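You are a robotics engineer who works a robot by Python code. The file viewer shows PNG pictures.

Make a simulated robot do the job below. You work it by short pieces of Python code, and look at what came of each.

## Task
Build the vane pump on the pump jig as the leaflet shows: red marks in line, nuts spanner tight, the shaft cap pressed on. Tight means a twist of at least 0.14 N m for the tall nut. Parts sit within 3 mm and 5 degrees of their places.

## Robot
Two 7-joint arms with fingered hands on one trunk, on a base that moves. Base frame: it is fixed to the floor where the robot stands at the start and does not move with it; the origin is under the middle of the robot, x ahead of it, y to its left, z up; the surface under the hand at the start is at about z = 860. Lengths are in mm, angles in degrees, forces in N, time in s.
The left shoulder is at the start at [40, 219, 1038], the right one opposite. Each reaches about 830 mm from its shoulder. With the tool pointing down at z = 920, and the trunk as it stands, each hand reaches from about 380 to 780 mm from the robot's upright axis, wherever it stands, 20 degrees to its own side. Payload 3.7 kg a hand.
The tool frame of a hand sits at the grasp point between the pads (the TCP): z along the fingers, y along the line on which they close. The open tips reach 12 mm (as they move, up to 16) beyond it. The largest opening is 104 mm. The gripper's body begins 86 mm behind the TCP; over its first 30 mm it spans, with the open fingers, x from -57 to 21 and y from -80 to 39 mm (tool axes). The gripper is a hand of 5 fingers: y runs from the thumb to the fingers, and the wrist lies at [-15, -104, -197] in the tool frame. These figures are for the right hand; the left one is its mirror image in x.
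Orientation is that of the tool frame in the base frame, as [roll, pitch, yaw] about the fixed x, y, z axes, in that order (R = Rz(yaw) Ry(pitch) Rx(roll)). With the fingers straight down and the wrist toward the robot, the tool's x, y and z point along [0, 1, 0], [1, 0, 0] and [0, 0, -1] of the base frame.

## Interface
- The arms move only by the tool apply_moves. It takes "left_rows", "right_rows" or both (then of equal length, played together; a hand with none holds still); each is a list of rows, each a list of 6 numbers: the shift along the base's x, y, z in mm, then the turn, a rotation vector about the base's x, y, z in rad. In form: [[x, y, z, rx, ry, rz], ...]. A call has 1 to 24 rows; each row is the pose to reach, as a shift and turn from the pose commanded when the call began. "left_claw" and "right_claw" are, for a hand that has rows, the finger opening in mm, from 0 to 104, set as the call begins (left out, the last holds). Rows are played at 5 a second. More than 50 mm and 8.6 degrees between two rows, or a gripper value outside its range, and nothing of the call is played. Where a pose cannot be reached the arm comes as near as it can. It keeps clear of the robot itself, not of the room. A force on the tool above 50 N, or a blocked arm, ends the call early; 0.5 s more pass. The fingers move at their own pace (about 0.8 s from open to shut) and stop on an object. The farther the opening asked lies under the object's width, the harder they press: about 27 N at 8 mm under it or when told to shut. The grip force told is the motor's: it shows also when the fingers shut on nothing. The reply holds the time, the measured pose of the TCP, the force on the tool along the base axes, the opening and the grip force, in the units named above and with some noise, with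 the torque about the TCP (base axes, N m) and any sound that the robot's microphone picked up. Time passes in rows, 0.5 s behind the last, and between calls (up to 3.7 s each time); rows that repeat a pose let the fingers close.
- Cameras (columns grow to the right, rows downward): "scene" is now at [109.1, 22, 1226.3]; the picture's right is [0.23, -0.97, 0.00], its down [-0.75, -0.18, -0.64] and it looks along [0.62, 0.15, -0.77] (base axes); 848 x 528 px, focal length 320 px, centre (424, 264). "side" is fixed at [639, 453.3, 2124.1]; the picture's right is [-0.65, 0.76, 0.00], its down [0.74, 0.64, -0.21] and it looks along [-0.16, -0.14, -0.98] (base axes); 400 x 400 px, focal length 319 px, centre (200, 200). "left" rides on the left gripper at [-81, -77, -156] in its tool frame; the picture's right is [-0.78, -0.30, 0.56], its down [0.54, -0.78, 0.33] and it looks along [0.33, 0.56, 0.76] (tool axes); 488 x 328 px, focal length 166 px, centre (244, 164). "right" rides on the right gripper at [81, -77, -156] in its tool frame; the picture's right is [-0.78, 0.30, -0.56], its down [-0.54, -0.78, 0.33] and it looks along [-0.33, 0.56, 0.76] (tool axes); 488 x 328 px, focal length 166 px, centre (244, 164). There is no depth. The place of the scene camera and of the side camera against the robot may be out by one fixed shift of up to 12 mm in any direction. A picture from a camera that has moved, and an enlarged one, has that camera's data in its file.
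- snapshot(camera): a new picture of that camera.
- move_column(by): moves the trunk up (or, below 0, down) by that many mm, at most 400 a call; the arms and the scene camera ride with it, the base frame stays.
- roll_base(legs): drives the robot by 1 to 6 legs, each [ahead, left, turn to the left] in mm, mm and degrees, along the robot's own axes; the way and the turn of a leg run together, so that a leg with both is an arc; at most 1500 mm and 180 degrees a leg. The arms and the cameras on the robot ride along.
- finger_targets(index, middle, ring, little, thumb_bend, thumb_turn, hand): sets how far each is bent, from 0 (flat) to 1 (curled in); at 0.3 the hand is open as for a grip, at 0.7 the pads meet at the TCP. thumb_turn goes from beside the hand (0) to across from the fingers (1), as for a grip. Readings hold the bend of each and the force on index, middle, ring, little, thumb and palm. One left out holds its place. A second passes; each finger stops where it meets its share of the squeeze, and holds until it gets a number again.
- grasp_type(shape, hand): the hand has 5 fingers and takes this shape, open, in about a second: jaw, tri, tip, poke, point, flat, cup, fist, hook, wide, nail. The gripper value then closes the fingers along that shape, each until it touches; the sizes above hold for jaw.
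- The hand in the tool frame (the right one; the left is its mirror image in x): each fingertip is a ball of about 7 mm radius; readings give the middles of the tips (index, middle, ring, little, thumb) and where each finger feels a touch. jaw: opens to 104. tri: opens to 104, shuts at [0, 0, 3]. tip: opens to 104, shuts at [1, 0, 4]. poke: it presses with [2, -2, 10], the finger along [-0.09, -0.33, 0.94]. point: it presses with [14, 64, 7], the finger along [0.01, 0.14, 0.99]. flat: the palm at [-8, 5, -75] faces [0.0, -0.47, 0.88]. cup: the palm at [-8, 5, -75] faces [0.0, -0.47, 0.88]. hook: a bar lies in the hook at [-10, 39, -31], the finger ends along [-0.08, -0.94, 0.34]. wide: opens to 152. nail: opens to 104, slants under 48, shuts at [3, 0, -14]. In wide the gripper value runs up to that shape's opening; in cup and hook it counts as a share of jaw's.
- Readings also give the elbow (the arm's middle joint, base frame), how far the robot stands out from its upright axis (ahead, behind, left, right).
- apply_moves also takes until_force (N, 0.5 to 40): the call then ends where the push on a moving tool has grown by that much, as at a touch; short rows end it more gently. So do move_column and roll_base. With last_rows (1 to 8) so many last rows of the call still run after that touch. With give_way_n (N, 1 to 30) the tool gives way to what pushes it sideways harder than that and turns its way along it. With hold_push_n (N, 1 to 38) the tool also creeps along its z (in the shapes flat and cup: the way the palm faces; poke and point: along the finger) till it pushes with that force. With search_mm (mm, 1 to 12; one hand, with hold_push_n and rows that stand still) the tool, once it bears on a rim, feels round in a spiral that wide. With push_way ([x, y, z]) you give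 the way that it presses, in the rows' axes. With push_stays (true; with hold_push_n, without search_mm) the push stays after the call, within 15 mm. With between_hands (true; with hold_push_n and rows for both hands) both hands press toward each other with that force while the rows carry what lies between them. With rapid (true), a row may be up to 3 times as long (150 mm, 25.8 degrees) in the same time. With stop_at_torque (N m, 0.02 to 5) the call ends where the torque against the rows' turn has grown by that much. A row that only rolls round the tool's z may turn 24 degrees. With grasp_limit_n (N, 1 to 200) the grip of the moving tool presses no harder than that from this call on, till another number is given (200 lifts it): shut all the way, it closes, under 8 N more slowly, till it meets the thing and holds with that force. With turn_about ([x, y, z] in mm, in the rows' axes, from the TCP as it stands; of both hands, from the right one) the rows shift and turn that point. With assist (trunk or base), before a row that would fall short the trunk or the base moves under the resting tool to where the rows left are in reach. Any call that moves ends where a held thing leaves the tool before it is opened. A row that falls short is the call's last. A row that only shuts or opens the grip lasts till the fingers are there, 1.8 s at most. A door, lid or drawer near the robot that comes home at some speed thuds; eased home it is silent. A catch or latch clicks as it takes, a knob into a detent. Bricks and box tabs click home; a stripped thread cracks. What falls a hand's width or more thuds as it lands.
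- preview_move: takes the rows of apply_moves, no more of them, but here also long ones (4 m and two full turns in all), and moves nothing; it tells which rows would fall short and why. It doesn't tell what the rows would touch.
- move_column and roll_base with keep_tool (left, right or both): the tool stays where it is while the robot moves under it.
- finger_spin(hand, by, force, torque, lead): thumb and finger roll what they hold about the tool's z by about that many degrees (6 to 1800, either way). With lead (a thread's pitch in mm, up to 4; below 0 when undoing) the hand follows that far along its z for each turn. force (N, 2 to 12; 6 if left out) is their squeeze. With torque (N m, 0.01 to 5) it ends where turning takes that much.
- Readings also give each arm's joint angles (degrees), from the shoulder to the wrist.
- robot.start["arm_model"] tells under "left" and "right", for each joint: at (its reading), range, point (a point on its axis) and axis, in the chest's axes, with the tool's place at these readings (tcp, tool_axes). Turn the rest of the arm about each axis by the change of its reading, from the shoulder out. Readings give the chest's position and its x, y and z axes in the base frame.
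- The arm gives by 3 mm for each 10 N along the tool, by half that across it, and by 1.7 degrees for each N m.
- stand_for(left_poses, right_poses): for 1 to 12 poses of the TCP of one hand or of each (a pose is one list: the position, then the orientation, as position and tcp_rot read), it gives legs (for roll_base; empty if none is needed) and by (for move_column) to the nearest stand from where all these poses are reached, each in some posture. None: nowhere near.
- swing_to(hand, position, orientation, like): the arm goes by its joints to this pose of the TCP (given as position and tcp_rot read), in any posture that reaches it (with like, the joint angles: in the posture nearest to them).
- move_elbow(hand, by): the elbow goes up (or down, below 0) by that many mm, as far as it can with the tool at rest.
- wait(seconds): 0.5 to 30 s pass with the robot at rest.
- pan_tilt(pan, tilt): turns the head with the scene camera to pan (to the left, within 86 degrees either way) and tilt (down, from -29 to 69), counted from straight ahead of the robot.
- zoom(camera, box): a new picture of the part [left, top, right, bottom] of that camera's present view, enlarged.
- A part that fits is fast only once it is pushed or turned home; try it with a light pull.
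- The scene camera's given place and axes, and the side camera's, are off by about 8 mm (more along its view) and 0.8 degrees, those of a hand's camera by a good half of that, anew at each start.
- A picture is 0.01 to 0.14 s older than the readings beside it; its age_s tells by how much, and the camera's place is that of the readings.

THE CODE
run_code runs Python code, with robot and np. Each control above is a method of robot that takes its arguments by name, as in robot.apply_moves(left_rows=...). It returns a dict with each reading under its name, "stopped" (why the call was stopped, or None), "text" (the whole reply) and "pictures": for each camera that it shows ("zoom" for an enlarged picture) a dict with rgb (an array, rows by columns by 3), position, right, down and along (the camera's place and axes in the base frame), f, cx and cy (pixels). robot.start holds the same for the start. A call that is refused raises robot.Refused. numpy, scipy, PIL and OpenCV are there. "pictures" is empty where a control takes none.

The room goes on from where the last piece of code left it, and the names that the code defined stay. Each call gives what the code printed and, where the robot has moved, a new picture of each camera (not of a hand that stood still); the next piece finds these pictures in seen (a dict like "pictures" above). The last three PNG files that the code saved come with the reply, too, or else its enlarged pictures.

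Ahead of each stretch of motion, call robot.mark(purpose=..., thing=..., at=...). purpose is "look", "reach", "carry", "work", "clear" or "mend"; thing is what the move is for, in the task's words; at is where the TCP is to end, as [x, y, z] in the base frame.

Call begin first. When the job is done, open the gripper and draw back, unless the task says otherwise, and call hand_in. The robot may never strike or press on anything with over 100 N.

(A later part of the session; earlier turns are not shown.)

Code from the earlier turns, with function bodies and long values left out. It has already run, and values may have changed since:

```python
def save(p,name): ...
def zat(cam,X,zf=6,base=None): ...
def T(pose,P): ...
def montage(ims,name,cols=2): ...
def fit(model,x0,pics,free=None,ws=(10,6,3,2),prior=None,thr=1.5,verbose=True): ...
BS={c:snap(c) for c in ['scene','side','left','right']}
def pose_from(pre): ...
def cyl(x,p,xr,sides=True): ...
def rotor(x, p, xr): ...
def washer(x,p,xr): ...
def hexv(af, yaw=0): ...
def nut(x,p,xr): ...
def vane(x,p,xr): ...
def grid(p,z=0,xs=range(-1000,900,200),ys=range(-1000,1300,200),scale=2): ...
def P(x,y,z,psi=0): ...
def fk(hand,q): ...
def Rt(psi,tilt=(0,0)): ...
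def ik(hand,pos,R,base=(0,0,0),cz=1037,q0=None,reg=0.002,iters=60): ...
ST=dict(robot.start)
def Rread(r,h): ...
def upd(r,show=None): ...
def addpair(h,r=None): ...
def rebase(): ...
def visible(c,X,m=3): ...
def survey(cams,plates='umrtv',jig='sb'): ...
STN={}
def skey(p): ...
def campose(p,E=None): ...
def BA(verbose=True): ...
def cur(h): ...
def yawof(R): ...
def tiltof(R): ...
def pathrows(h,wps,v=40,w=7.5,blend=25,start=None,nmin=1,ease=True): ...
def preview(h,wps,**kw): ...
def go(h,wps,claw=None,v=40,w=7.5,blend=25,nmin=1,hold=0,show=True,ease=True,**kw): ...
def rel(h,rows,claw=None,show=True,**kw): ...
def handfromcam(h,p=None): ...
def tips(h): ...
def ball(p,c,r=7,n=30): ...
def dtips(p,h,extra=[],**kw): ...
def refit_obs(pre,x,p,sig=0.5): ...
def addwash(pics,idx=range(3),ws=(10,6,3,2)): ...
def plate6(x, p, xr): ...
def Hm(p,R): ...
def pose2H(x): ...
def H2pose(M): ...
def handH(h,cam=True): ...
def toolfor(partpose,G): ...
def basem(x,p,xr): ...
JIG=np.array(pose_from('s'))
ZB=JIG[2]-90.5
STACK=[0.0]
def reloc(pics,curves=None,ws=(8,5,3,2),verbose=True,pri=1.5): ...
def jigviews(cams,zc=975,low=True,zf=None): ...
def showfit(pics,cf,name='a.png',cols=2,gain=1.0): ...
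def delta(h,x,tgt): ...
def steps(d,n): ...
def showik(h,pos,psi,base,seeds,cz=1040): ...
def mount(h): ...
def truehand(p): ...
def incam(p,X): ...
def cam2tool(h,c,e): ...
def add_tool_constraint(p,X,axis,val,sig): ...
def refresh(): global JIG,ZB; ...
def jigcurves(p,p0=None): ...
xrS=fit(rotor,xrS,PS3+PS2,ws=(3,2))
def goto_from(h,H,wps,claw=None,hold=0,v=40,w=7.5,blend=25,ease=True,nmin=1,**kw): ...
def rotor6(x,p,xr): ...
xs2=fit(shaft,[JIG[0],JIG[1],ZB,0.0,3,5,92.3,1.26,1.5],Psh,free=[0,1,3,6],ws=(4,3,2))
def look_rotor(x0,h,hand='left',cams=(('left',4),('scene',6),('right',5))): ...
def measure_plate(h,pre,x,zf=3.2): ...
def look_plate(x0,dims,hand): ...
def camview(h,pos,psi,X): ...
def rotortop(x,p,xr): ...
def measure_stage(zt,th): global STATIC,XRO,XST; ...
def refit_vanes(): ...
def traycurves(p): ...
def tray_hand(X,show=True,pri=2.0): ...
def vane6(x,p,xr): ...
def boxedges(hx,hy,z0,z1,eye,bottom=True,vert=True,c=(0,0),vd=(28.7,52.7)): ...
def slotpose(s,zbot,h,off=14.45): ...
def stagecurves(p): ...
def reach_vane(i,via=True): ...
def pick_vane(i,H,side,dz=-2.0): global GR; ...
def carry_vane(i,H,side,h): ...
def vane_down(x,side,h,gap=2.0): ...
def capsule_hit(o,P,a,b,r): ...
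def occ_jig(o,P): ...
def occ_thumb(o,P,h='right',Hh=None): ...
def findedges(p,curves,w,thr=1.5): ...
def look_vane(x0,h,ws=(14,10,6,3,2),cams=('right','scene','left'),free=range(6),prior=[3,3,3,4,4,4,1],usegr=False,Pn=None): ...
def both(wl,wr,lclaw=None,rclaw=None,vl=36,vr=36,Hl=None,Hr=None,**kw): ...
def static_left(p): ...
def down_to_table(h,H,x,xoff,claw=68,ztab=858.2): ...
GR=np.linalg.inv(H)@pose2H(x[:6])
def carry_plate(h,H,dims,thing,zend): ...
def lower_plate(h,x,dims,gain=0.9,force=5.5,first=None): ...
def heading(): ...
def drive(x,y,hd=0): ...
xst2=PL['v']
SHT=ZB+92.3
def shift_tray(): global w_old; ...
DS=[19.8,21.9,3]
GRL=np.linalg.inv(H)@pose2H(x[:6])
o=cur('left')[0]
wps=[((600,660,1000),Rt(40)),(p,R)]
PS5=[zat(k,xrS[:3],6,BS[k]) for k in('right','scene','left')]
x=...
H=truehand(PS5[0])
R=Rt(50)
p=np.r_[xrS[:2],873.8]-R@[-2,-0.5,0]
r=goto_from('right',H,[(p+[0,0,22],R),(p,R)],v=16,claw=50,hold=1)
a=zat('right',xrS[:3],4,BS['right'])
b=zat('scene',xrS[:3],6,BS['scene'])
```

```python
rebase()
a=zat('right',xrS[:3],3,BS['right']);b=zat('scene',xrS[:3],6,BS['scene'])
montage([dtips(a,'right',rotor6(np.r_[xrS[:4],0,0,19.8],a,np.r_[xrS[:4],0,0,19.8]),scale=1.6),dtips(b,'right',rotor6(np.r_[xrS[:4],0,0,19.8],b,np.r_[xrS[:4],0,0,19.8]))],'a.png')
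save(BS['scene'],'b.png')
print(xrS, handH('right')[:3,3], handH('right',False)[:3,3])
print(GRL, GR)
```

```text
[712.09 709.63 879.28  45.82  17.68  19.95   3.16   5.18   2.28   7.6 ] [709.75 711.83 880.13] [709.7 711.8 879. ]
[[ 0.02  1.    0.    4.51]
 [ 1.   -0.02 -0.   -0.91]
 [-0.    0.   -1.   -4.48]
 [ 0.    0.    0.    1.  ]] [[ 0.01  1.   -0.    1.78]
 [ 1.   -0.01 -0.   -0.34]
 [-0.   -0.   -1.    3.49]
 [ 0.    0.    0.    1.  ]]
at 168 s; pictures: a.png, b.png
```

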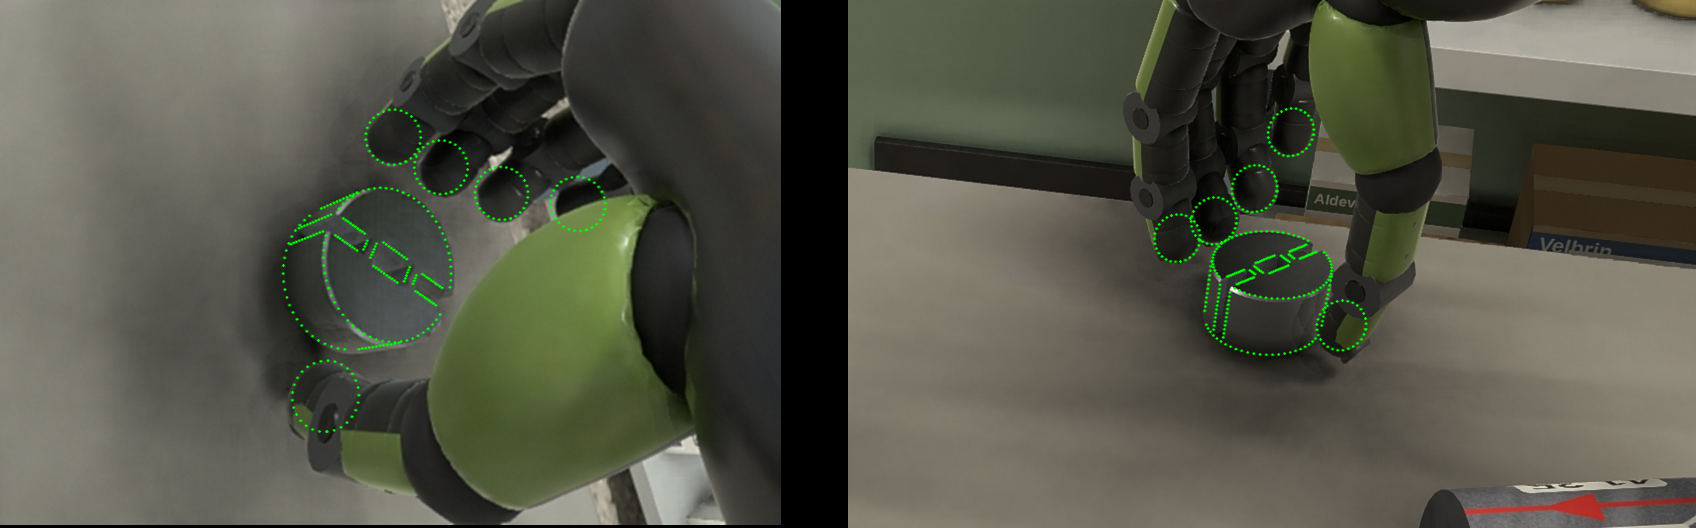

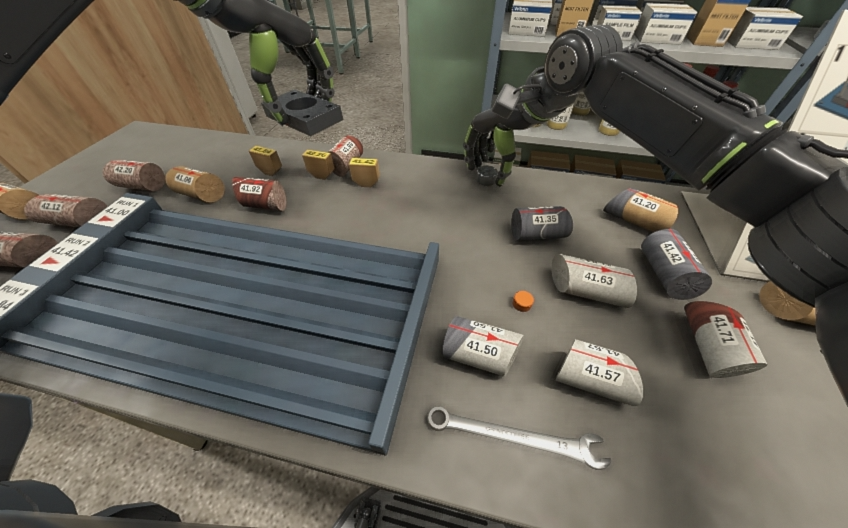

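```python
robot.mark(purpose='reach',thing='short rotor',at=[710.3,711.8,874.5])
r=rel('right',[[0.3,0,-2.5],[0.5,0,-4.8]],show=False)
r=rel('right',[[0,0,0]]*3,claw=24);print(r['right_fingertips'],r.get('right_touch'))
r=upd(robot.finger_targets(ring=0.15,little=0.1,hand='right'),['right']);print(r['right_fingertips'],r.get('right_touch'))
rebase()
a=zat('right',xrS[:3],3.5,BS['right']);b=zat('scene',xrS[:3],6,BS['scene'])
x=fit(rotor6,np.r_[xrS[:4],0,0,19.8],[a],free=[0,1,3],ws=(12,8,5,3,2))
H=handH('right');GR=np.linalg.inv(H)@pose2H(x[:6]);print(GR)
montage([dtips(a,'right',rotor6(x,a,x),scale=1.6),dtips(b,'right',rotor6(x,b,x))],'a.png')
```

```text
right joints allow a turn about the tool's z of: [100.0, -30.0]
right pos [709.5, 713.7, 876.2] rot [-179.9, 0.2, 139.9] F [-0.1, -0.2, 0.3] Tq [0.01, 0.01, -0.01] w 27.2 gf 14.0 ff [9.3, 6.9, 0.1, 0.0, 16.1, 0.1]
right joints allow a turn about the tool's z of: [100.0, -30.0]
[[7.2, 23.6, 3.5], [-10.5, 23.9, 4.2], [-27.6, 17.5, 0.0], [-42.7, 19.9, -11.9], [-1.0, -19.9, 3.7]] [[4.2, 19.7, 4.3], [-9.1, 20.2, 4.1], None, None, [-0.6, -16.4, 3.2]]
right pos [709.6, 713.7, 876.2] rot [-179.9, 0.1, 140.0] F [0.1, -0.5, -0.1] Tq [0.04, -0.05, -0.04] w 29.4 gf 11.6 ff [6.9, 5.2, 0.0, 0.1, 11.3, 0.1]
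[[5.9, 21.9, 4.1], [-10.5, 23.9, 4.2], [-28.9, 67.0, -2.3], [-47.1, 63.0, -23.2], [0.0, -22.1, 3.2]] [[4.6, 18.1, 4.0], [-9.5, 19.0, 4.2], None, None, [-0.7, -16.8, 3.1]]
fit [714.54 710.83 879.28  45.94   0.     0.    19.8 ] n 117 med 0.41 inl 0.84
[[-0.07  1.   -0.   -4.46]
 [ 1.    0.07 -0.    1.55]
 [-0.   -0.   -1.   -3.75]
 [ 0.    0.    0.    1.  ]]
at 172 s; pictures: scene, right, side, a.png
```

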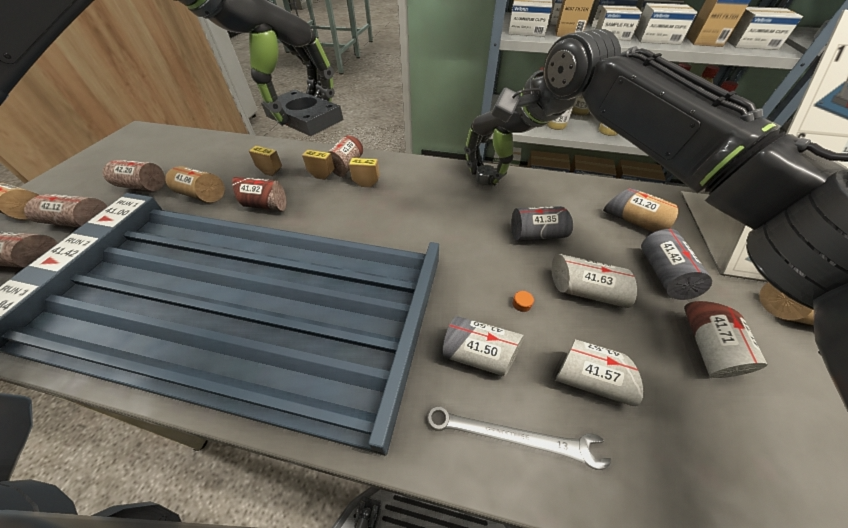

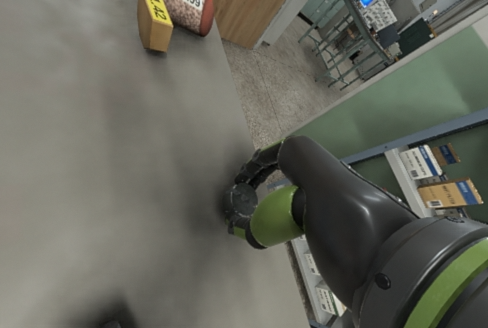

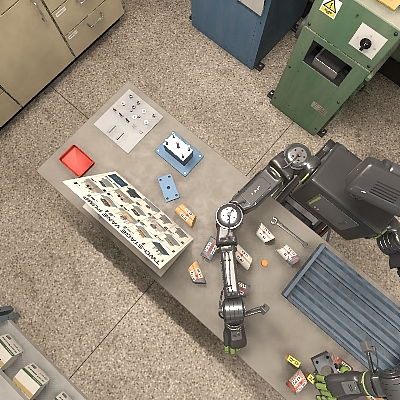

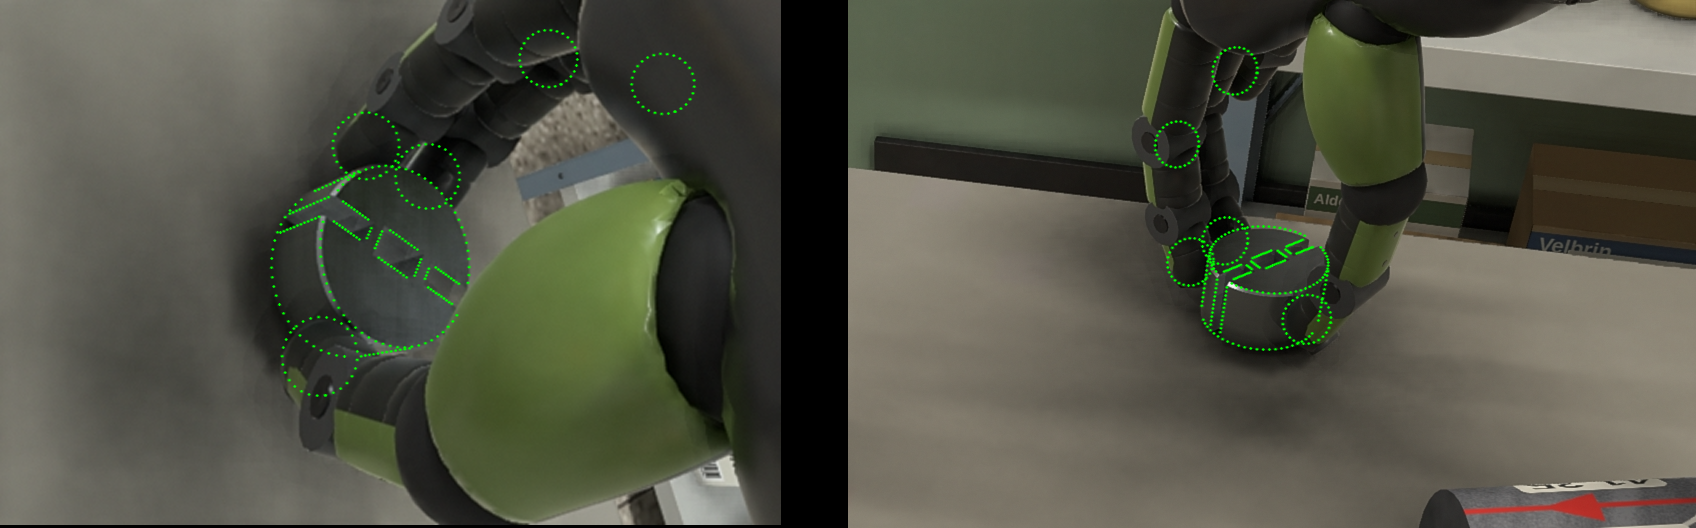

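```python
robot.mark(purpose='carry',thing='short rotor',at=[334,94,1005])
o=cur('right')[0]
r=go('right',[(o+[0,0,40],None),((660,725,985),Rt(35)),((541,772,1025),Rt(4))],v=34);print(r['right_fingertips'],r.get('right_touch'))
if r['right_finger_force']>6:
    drive(-130,0)
    print(ST['right_fingertips'],ST.get('right_touch'))
```

```text
right pos [542.4, 770.4, 1023.2] rot [179.9, 0.1, 94.0] F [-0.1, 0.3, -0.9] Tq [0.01, -0.03, -0.03] w 29.0 gf 10.6 ff [6.9, 5.0, 0.1, 0.1, 11.1, 0.0]
right joints allow a turn about the tool's z of: [60.0, -140.0]
[[5.9, 21.9, 4.1], [-10.5, 23.9, 4.2], [-29.1, 72.2, -5.5], [-48.4, 65.8, -26.2], [0.0, -22.1, 3.2]] [[4.7, 17.8, 4.1], [-9.5, 18.7, 3.8], None, None, [-1.5, -16.3, 3.2]]
left pos [396.8, 284.1, 1011.7] rot [179.6, 0.4, 62.1] F [-0.6, 0.0, -6.8] Tq [-0.07, 0.0, 0.01] w 52.6 gf 14.7 ff [8.1, 4.9, 1.6, 0.0, 14.7, 0.0]
right pos [332.9, 80.3, 1023.2] rot [179.9, 0.0, 94.1] F [0.5, -0.2, -1.1] Tq [0.01, 0.0, -0.02] w 29.0 gf 11.7 ff [6.8, 5.1, 0.0, 0.0, 11.2, 0.0]
[-129.9, -3.0, 1030.4] 0.27501762954037706
[[5.9, 21.9, 4.1], [-10.5, 23.9, 4.2], [-29.1, 72.2, -5.5], [-48.4, 65.8, -26.2], [0.0, -22.1, 3.2]] [[4.8, 17.3, 4.4], [-8.9, 18.3, 4.1], None, None, [-1.3, -15.6, 2.4]]
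at 178 s; pictures: scene, right, left, side
```

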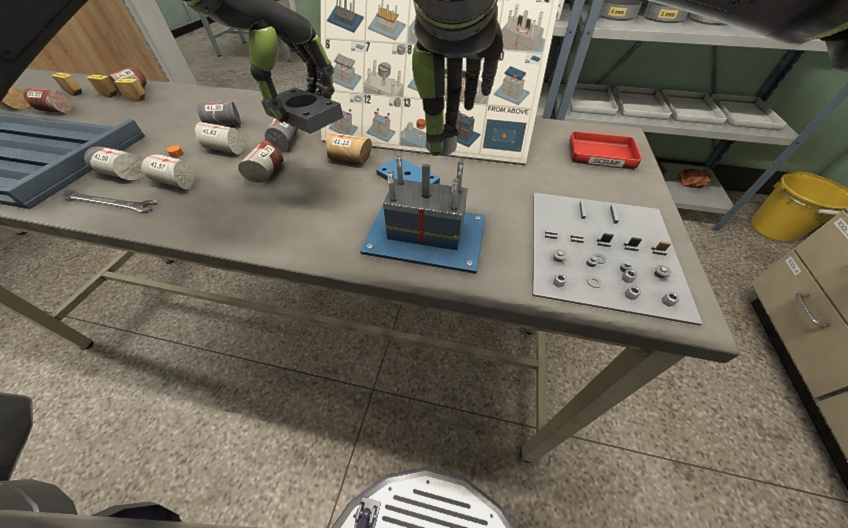

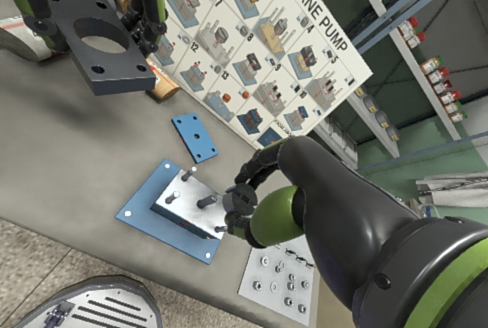

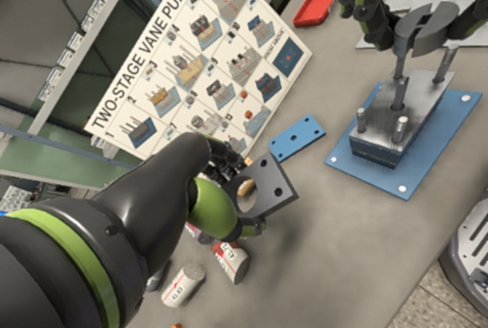

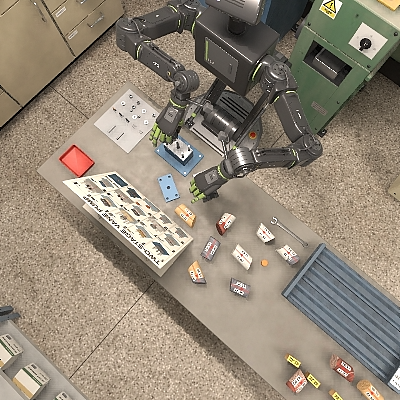

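```python
print(STACK, xs2)
x0=H2pose(handH('right')@GR);print(x0)
x,Pn=look_rotor(x0,19.8,'right',cams=(('left',5),('scene',6),('right',4)))
```

```text
[45.8] [333.6   94.45 888.57   0.13   3.     5.    92.24   1.26   1.5 ]
[ 335.32   75.14 1026.91    0.02    0.08   -0.09]
reloc left [-0.2   1.11 -0.41 -0.01 -0.03 -0.01] n 321 med 0.13 inl 0.98
reloc scene [-0.02 -0.02  0.16 -0.    0.   -0.01] n 371 med 0.12 inl 0.96
reloc right [ 0.12 -0.3   0.05  0.09 -0.06  0.05] n 371 med 0.16 inl 0.94
fit [ 335.21   75.68 1027.63    0.32    2.17    1.38   19.8 ] n 318 med 0.26 inl 0.91
bottom centre offset [  0.94 -17.66] over shaft top 25.945014665833924 yaw 0.32361150018516016 tilt [2.17 1.38]
at 178 s; pictures: a.png
```

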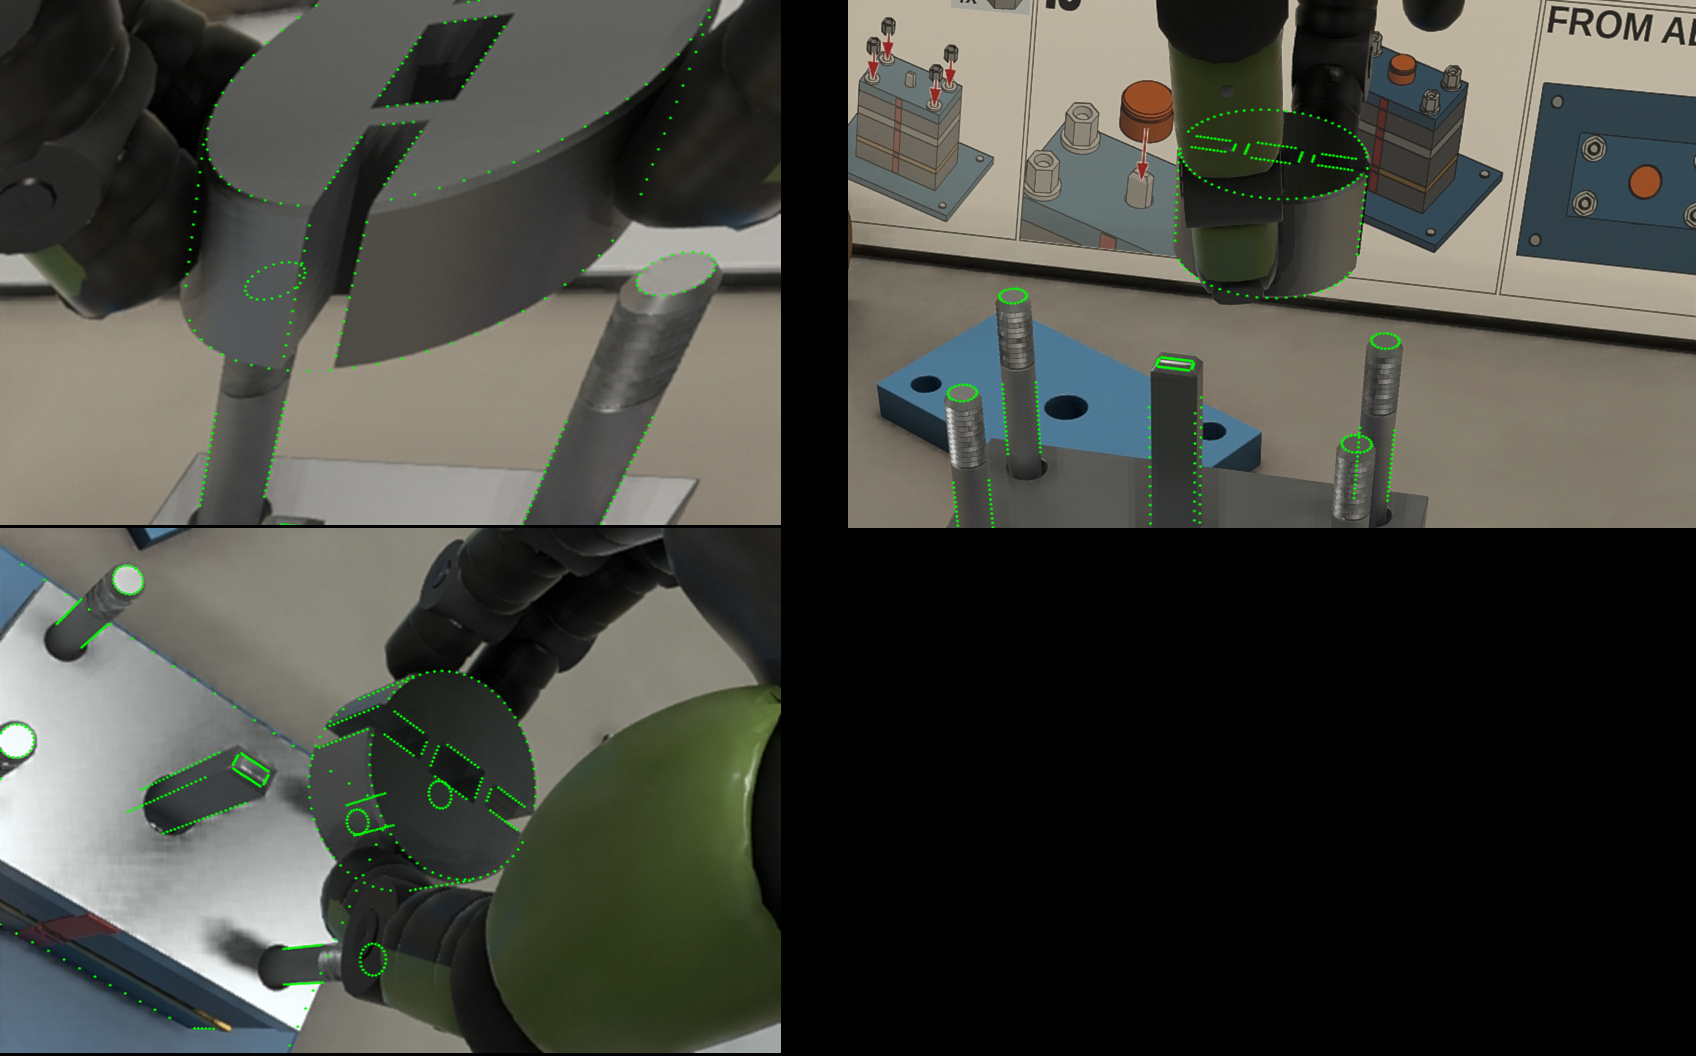

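```python
def smooth_rows(d,n,lead=1.5):
    rows=[]
    for k in range(1,n+1):
        f=k/n;g=min(1,f*lead);q=d*(3*g*g-2*g**3);q[2]=d[2]*(3*f*f-2*f**3);rows.append(q)
    return rows
tg=[JIG[0],JIG[1],SHT+19.8+3.5,JIG[3],0,0]
d=delta('right',x[:6],tg);print(d)
r=rel('right',smooth_rows(d,4)+[d])
x,Pn=look_rotor(tg,19.8,'right',cams=(('left',5),('scene',6),('right',4)))
```

```text
[ -1.3   18.25 -22.65  -0.04  -0.02  -0.  ]
right pos [331.5, 96.7, 999.8] rot [178.7, 2.2, 93.7] F [0.6, 0.0, -1.1] Tq [0.03, -0.03, -0.02] w 29.0 gf 11.9 ff [6.8, 4.9, 0.0, 0.0, 11.1, 0.1]
right joints allow a turn about the tool's z of: [60.0, -140.0]
reloc left [ 1.46  0.5  -0.37 -0.09  0.03  0.  ] n 209 med 0.17 inl 0.95
reloc scene [-0.13 -0.03  0.25 -0.01  0.    0.  ] n 408 med 0.12 inl 0.96
reloc right [-0.16 -0.52  0.35  0.05  0.14 -0.04] n 379 med 0.14 inl 0.97
fit [ 333.9    92.8  1004.79   -0.03    0.36   -0.27   19.8 ] n 346 med 0.31 inl 0.94
bottom centre offset [ 0.21 -1.17] over shaft top 3.0892127416477706 yaw -0.031582873829381936 tilt [ 0.36 -0.27]
at 180 s; pictures: scene, right, side, a.png
```

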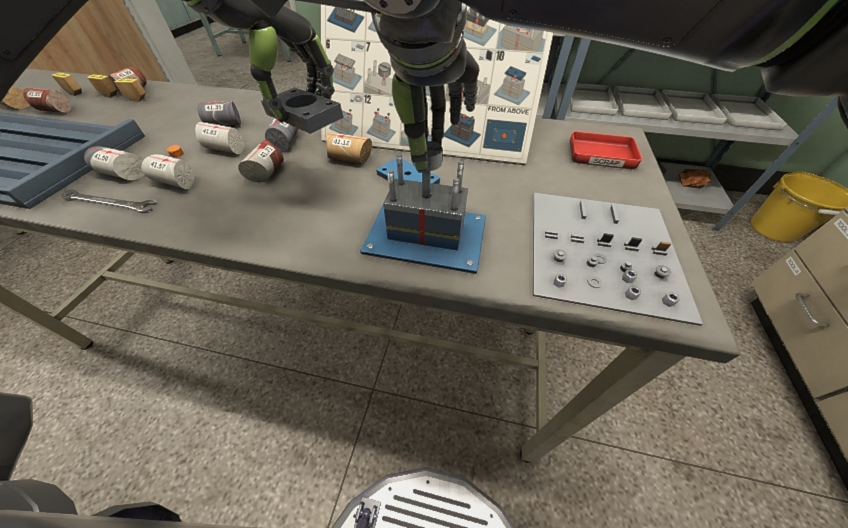

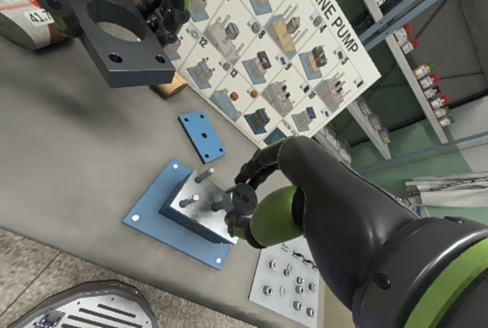

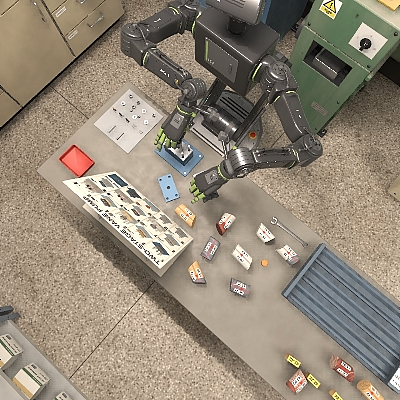

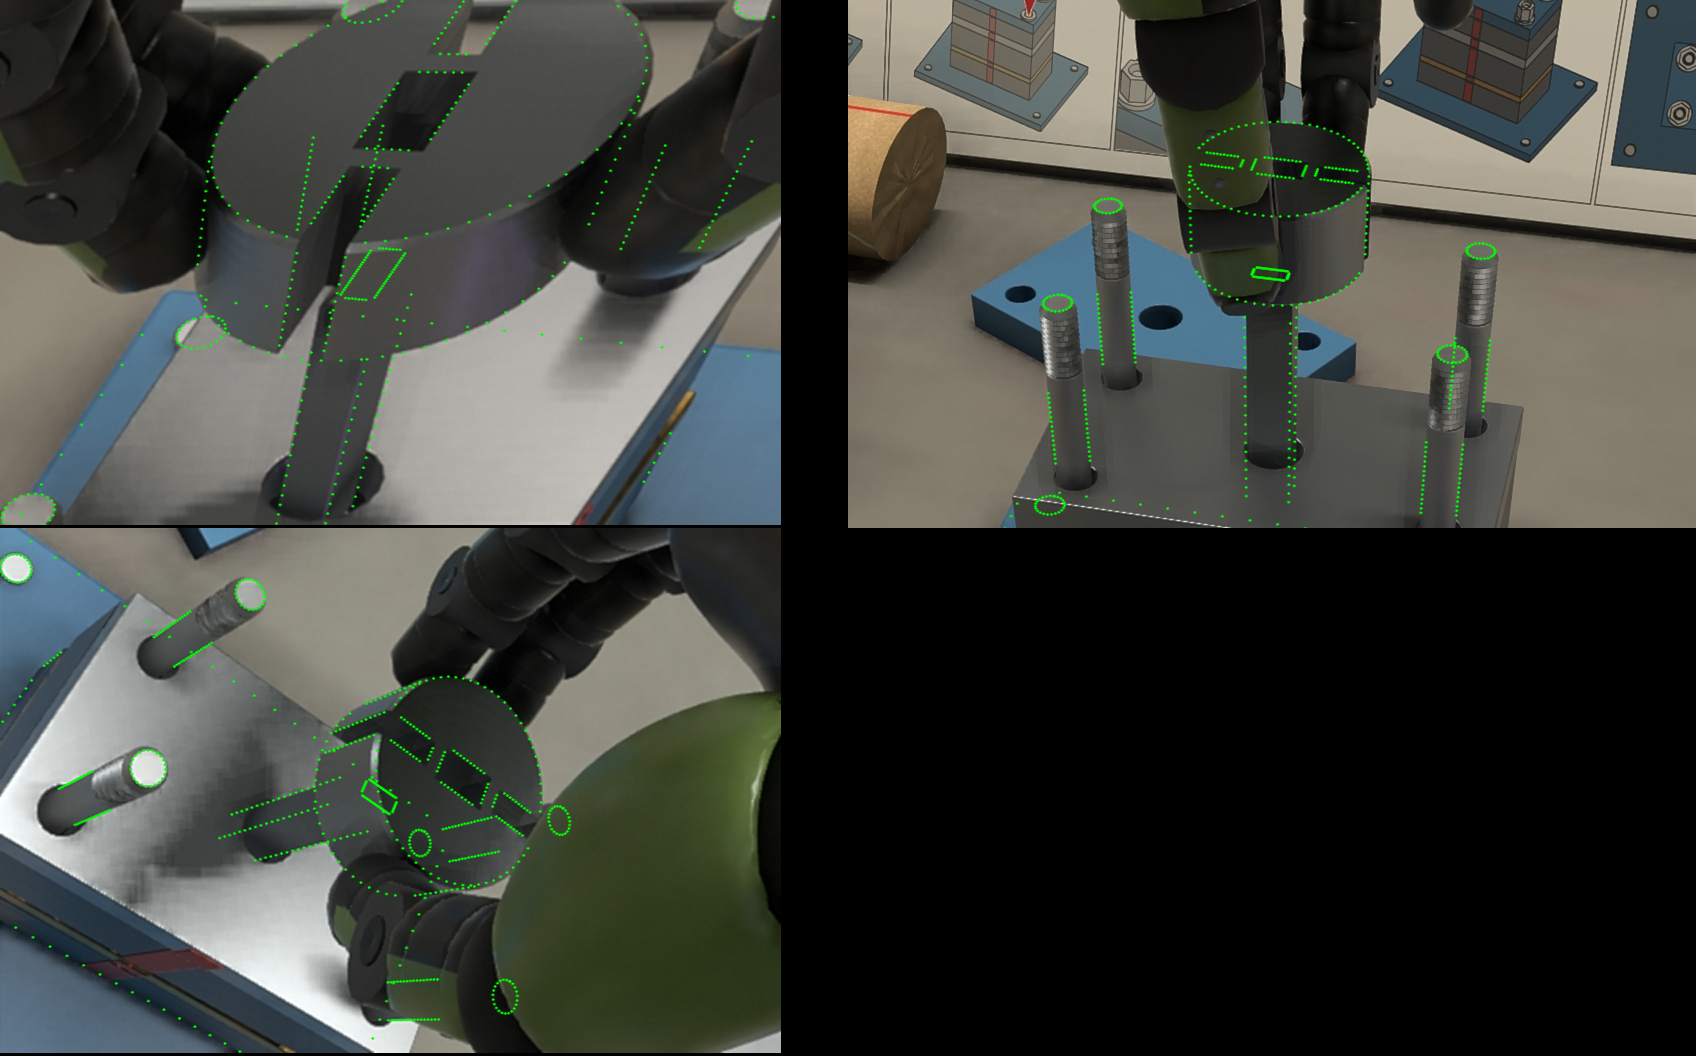

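```python
r=lower_plate('right',x,[19.8],gain=0.95,force=3.5)
x0=[JIG[0],JIG[1],x[2]+ST['right_position'][2]-999.8,0,0,0]
x,Pn=look_rotor(x0,19.8,'right',cams=(('left',5),('scene',6),('right',4)));print('over stack',x[2]-19.8-ZB-STACK[0])
```

```text
right pos [331.8, 99.3, 951.0] rot [178.7, 2.2, 93.8] F [0.1, -0.5, -0.1] Tq [-0.02, -0.02, -0.02] w 28.9 gf 11.5 ff [7.1, 5.1, 0.0, 0.0, 11.8, 0.0]
STOPPED: stopped in row 18 (right hand): the force on the tool changed by as much as was asked; the commanded pose now lies on the row's line, as far along as the tool got
right joints allow a turn about the tool's z of: [60.0, -150.0] | stopped in row 18 (right hand): the force on the tool changed by as much as was asked; the commanded pose now lies on the row's line, as far along as the tool got
[[5.6, 18.5, 4.3], [-9.9, 19.3, 3.9], None, None, [-1.1, -16.0, 2.9]]
reloc left [ 1.5   0.77 -0.41 -0.    0.    0.  ] n 282 med 0.3 inl 0.95
reloc scene [-0.04 -0.1   0.23 -0.02  0.    0.  ] n 424 med 0.16 inl 0.95
reloc right [-0.33 -0.87  0.72  0.    0.13 -0.02] n 299 med 0.13 inl 0.96
fit [333.48  94.62 955.48   0.07   0.78  -0.2   19.8 ] n 268 med 0.31 inl 0.95
bottom centre offset [-0.24  0.8 ] over shaft top -46.22410053057797 yaw 0.07057530043942002 tilt [ 0.78 -0.2 ]
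over stack 0.27392799814147395
at 185 s; pictures: scene, right, side, a.png
```

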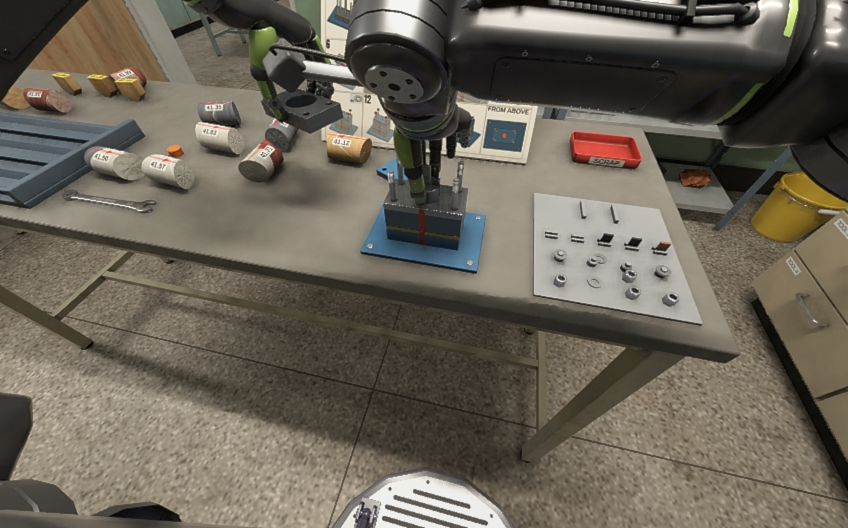

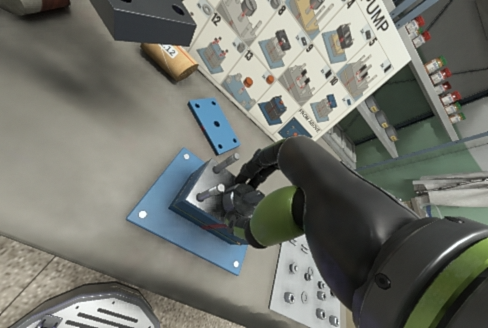

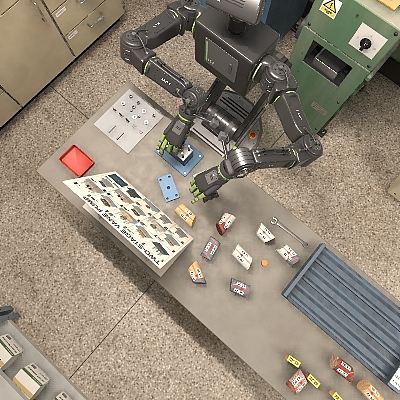

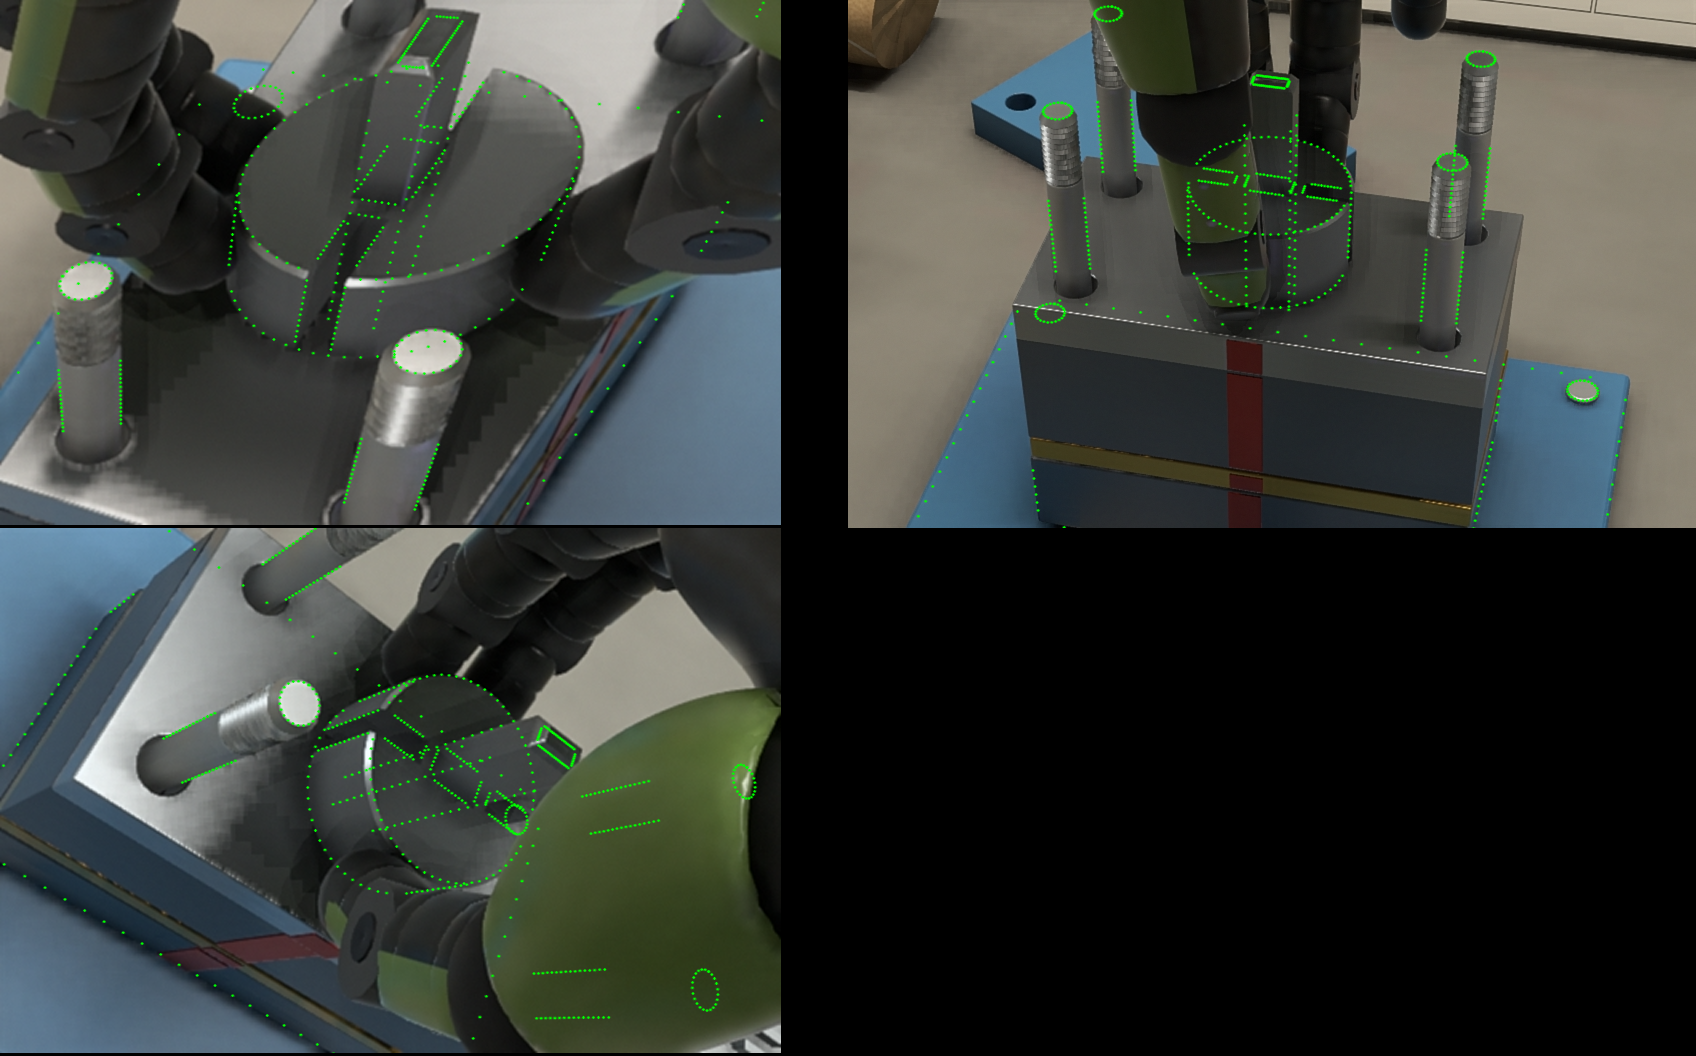

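```python
robot.mark(purpose='clear',thing='short rotor',at=[320,-110,1040])
r=rel('right',[[0,0,0],[0,0,0],[0,0,8],[0,0,28],[0,0,52]],claw=84,show=False);print(r['right_fingertips'])
o=cur('right')[0]
r=go('right',[(o+[0,-8,22],None),((320,-110,1040),Rt(10))],v=36)
GR=GRL.copy()
p,R=toolfor([JIG[0],JIG[1],SHT+DS[0]+7,JIG[3],0,0],GR);R=Rt(yawof(R));print(p,yawof(R))
robot.mark(purpose='carry',thing='thin stator',at=[float(p[0]),float(p[1]),951.0])
o=cur('left')[0]
r=go('left',[((p[0]+12,p[1]+75,p[2]+12),R),((p[0]+2,p[1]+15,p[2]+10),R),(p,R)],v=26,hold=1);addpair('left');print(r.get('left_touch'))
x=look_plate(H2pose(handH('left')@GR),DS,'left')
```

```text
right joints allow a turn about the tool's z of: [60.0, -140.0]
[[6.4, 49.8, 3.7], [-10.5, 48.9, 3.7], [-27.6, 50.4, 0.0], [-43.3, 50.1, -14.8], [0.4, -50.4, 3.3]]
right pos [317.1, -110.6, 1040.7] rot [-179.9, -0.1, 100.0] F [0.2, 0.3, 0.0] Tq [-0.02, 0.01, 0.0] w 83.5 gf 0.0 ff [0.0, 0.1, 0.1, 0.0, 0.0, 0.1]
right joints allow a turn about the tool's z of: [130.0, -140.0]
[ 334.61   89.59 1004.2 ] -0.7735822760117983
left pos [332.7, 86.9, 1004.8] rot [-179.5, -0.2, 89.1] F [0.8, 0.4, -6.6] Tq [-0.05, 0.01, 0.05] w 52.6 gf 14.3 ff [8.1, 4.7, 1.8, 0.1, 14.6, 0.0]
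left joints allow a turn about the tool's z of: [160.0, -130.0]
[[-5.7, 28.8, 4.3], [11.0, 27.7, 4.6], [28.5, 26.8, 1.4], None, [-0.8, -30.1, 3.1]]
reloc scene [ 0.07 -0.    0.23 -0.01  0.    0.  ] n 299 med 0.22 inl 0.93
reloc left [ 1.73 -0.14 -1.58 -0.01 -0.01 -0.03] n 239 med 0.16 inl 0.98
reloc right [-1.53  5.9   0.66  0.96  0.    0.7 ] n 210 med 0.34 inl 0.91
fit [ 331.74   91.96 1006.68    0.92   -2.29   -0.47   19.8    21.9     3.  ] n 310 med 0.44 inl 0.86
bottom offset [-1.89 -2.92] over shaft top 4.99 over stack 51.49 yaw 0.79 tilt [-2.29 -0.47]
at 192 s; pictures: scene, right, left, side, a.png
```

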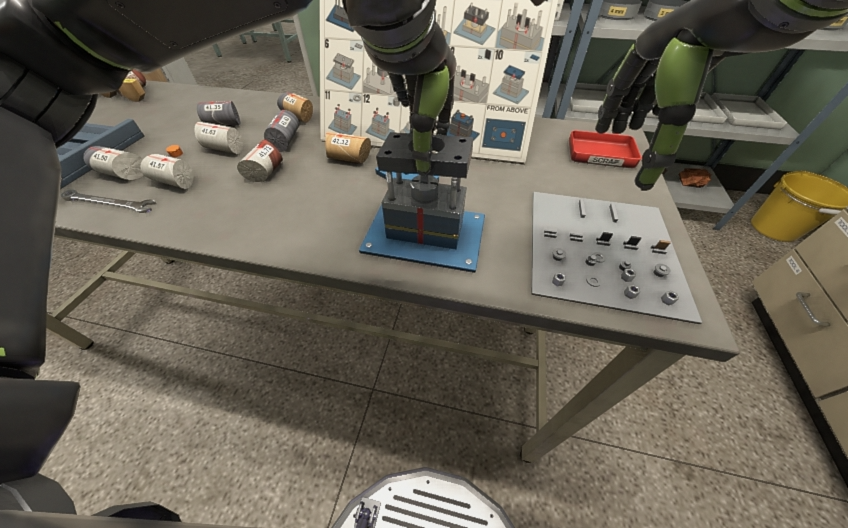

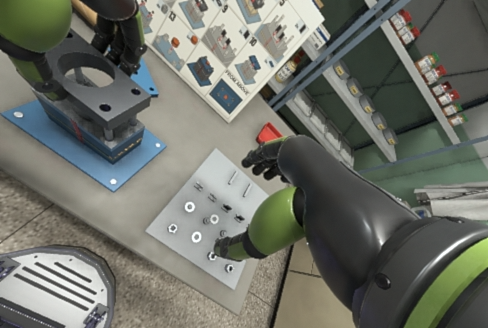

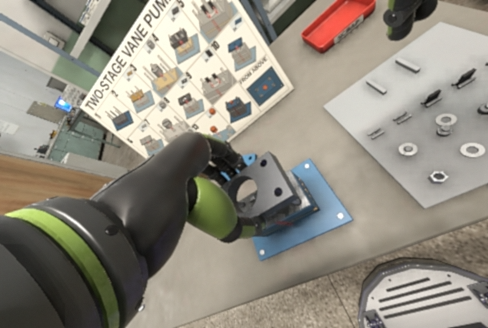

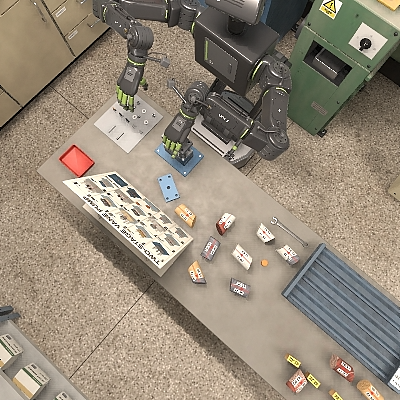

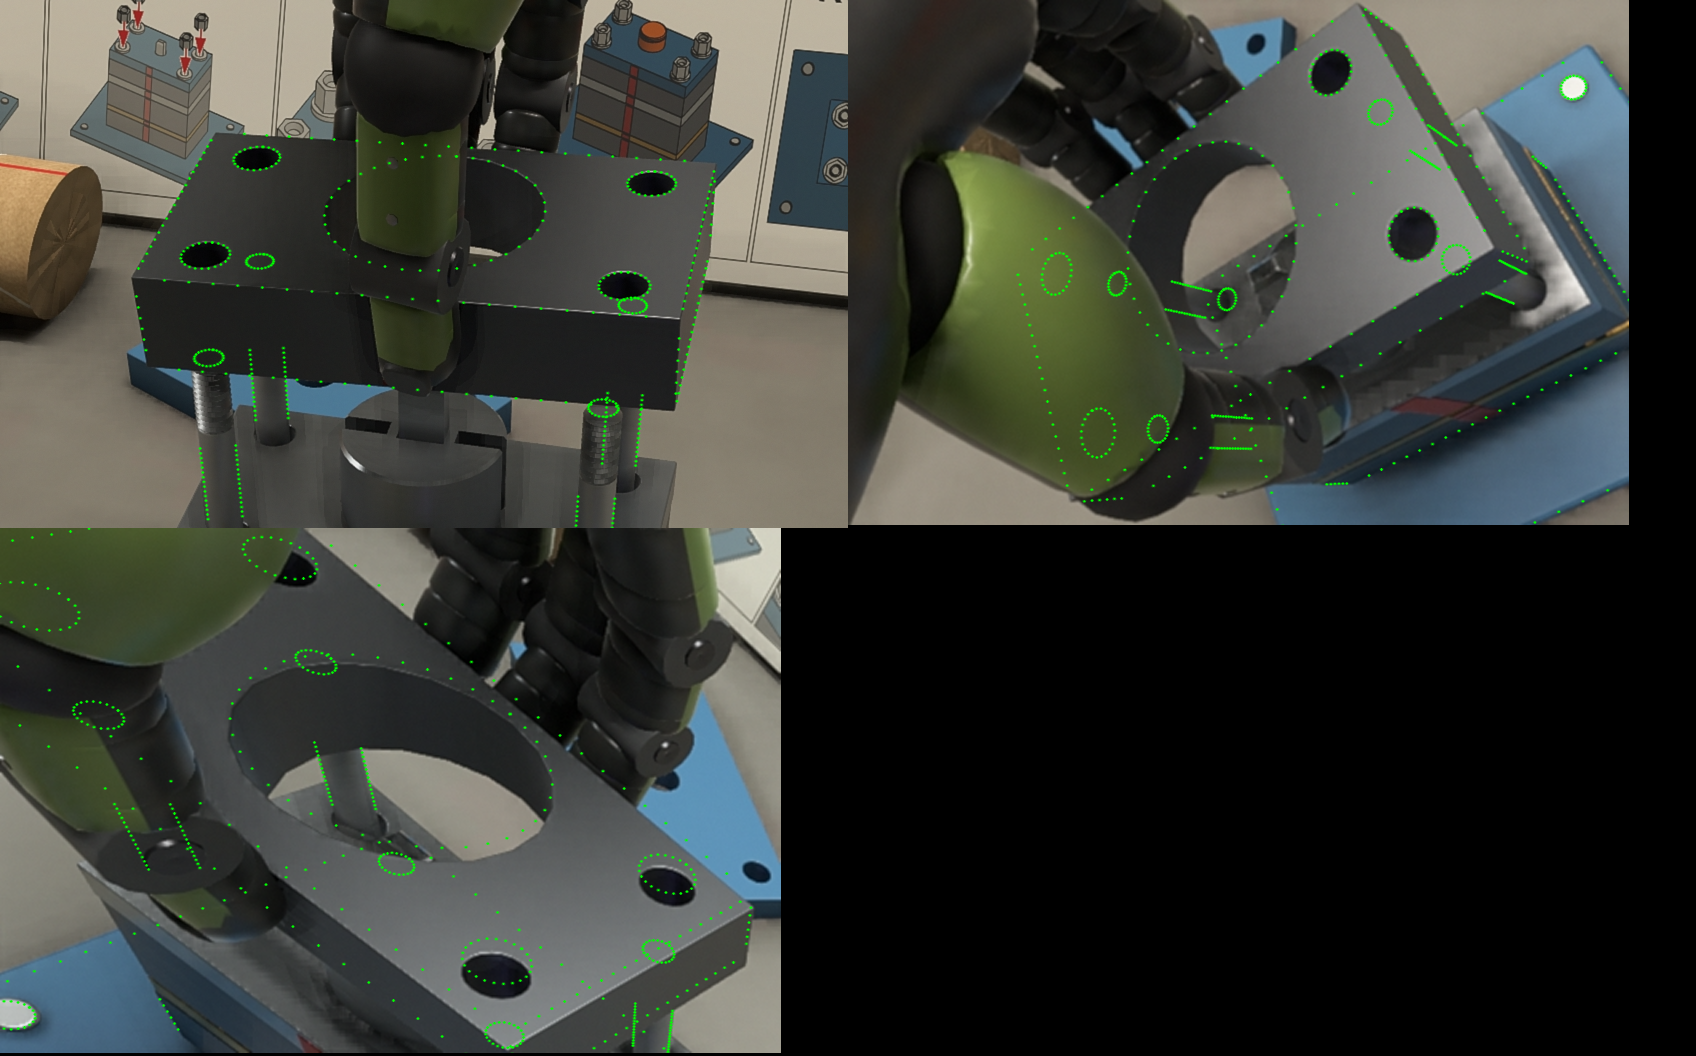

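```python
near,far=jigviews(['scene','left','right'],x[2]-12)
for p in near+far:
    if p['cam']=='right': STN.pop(skey(p),None)
x=fit(plate6,x,near[:2],free=[0,1,2,3,4,5,8],ws=(8,5,3,2))
b=T(x[:6],[[0,0,-DS[0]]])[0];print('bottom offset',b[:2]-JIG[:2],b[2]-SHT)
reloc([near[2],far[2]],lambda p:jigcurves(p)+plate6(x,p,x),ws=(12,8,5,3,2))
x=fit(plate6,x,near,free=[0,1,2,3,4,5,8],ws=(5,3,2))
b=T(x[:6],[[0,0,-DS[0]]])[0];print('bottom offset',b[:2]-JIG[:2],b[2]-SHT)
showfit(near+[far[2]],lambda p:jigcurves(p)+plate6(x,p,x))
```

```text
fit [ 331.75   91.96 1006.69    0.92   -2.28   -0.38   19.8    21.9     2.96] n 272 med 0.44 inl 0.9
bottom offset [-1.91 -2.92] 5.005162043689552
reloc right [-0.79 -1.26 -0.1   0.14 -0.01 -0.06] n 446 med 0.19 inl 0.96
fit [ 331.72   91.96 1006.72    0.92   -2.25   -0.3    19.8    21.9     2.93] n 418 med 0.39 inl 0.91
bottom offset [-1.96 -2.91] 5.03554456276288
at 192 s; pictures: a.png
```

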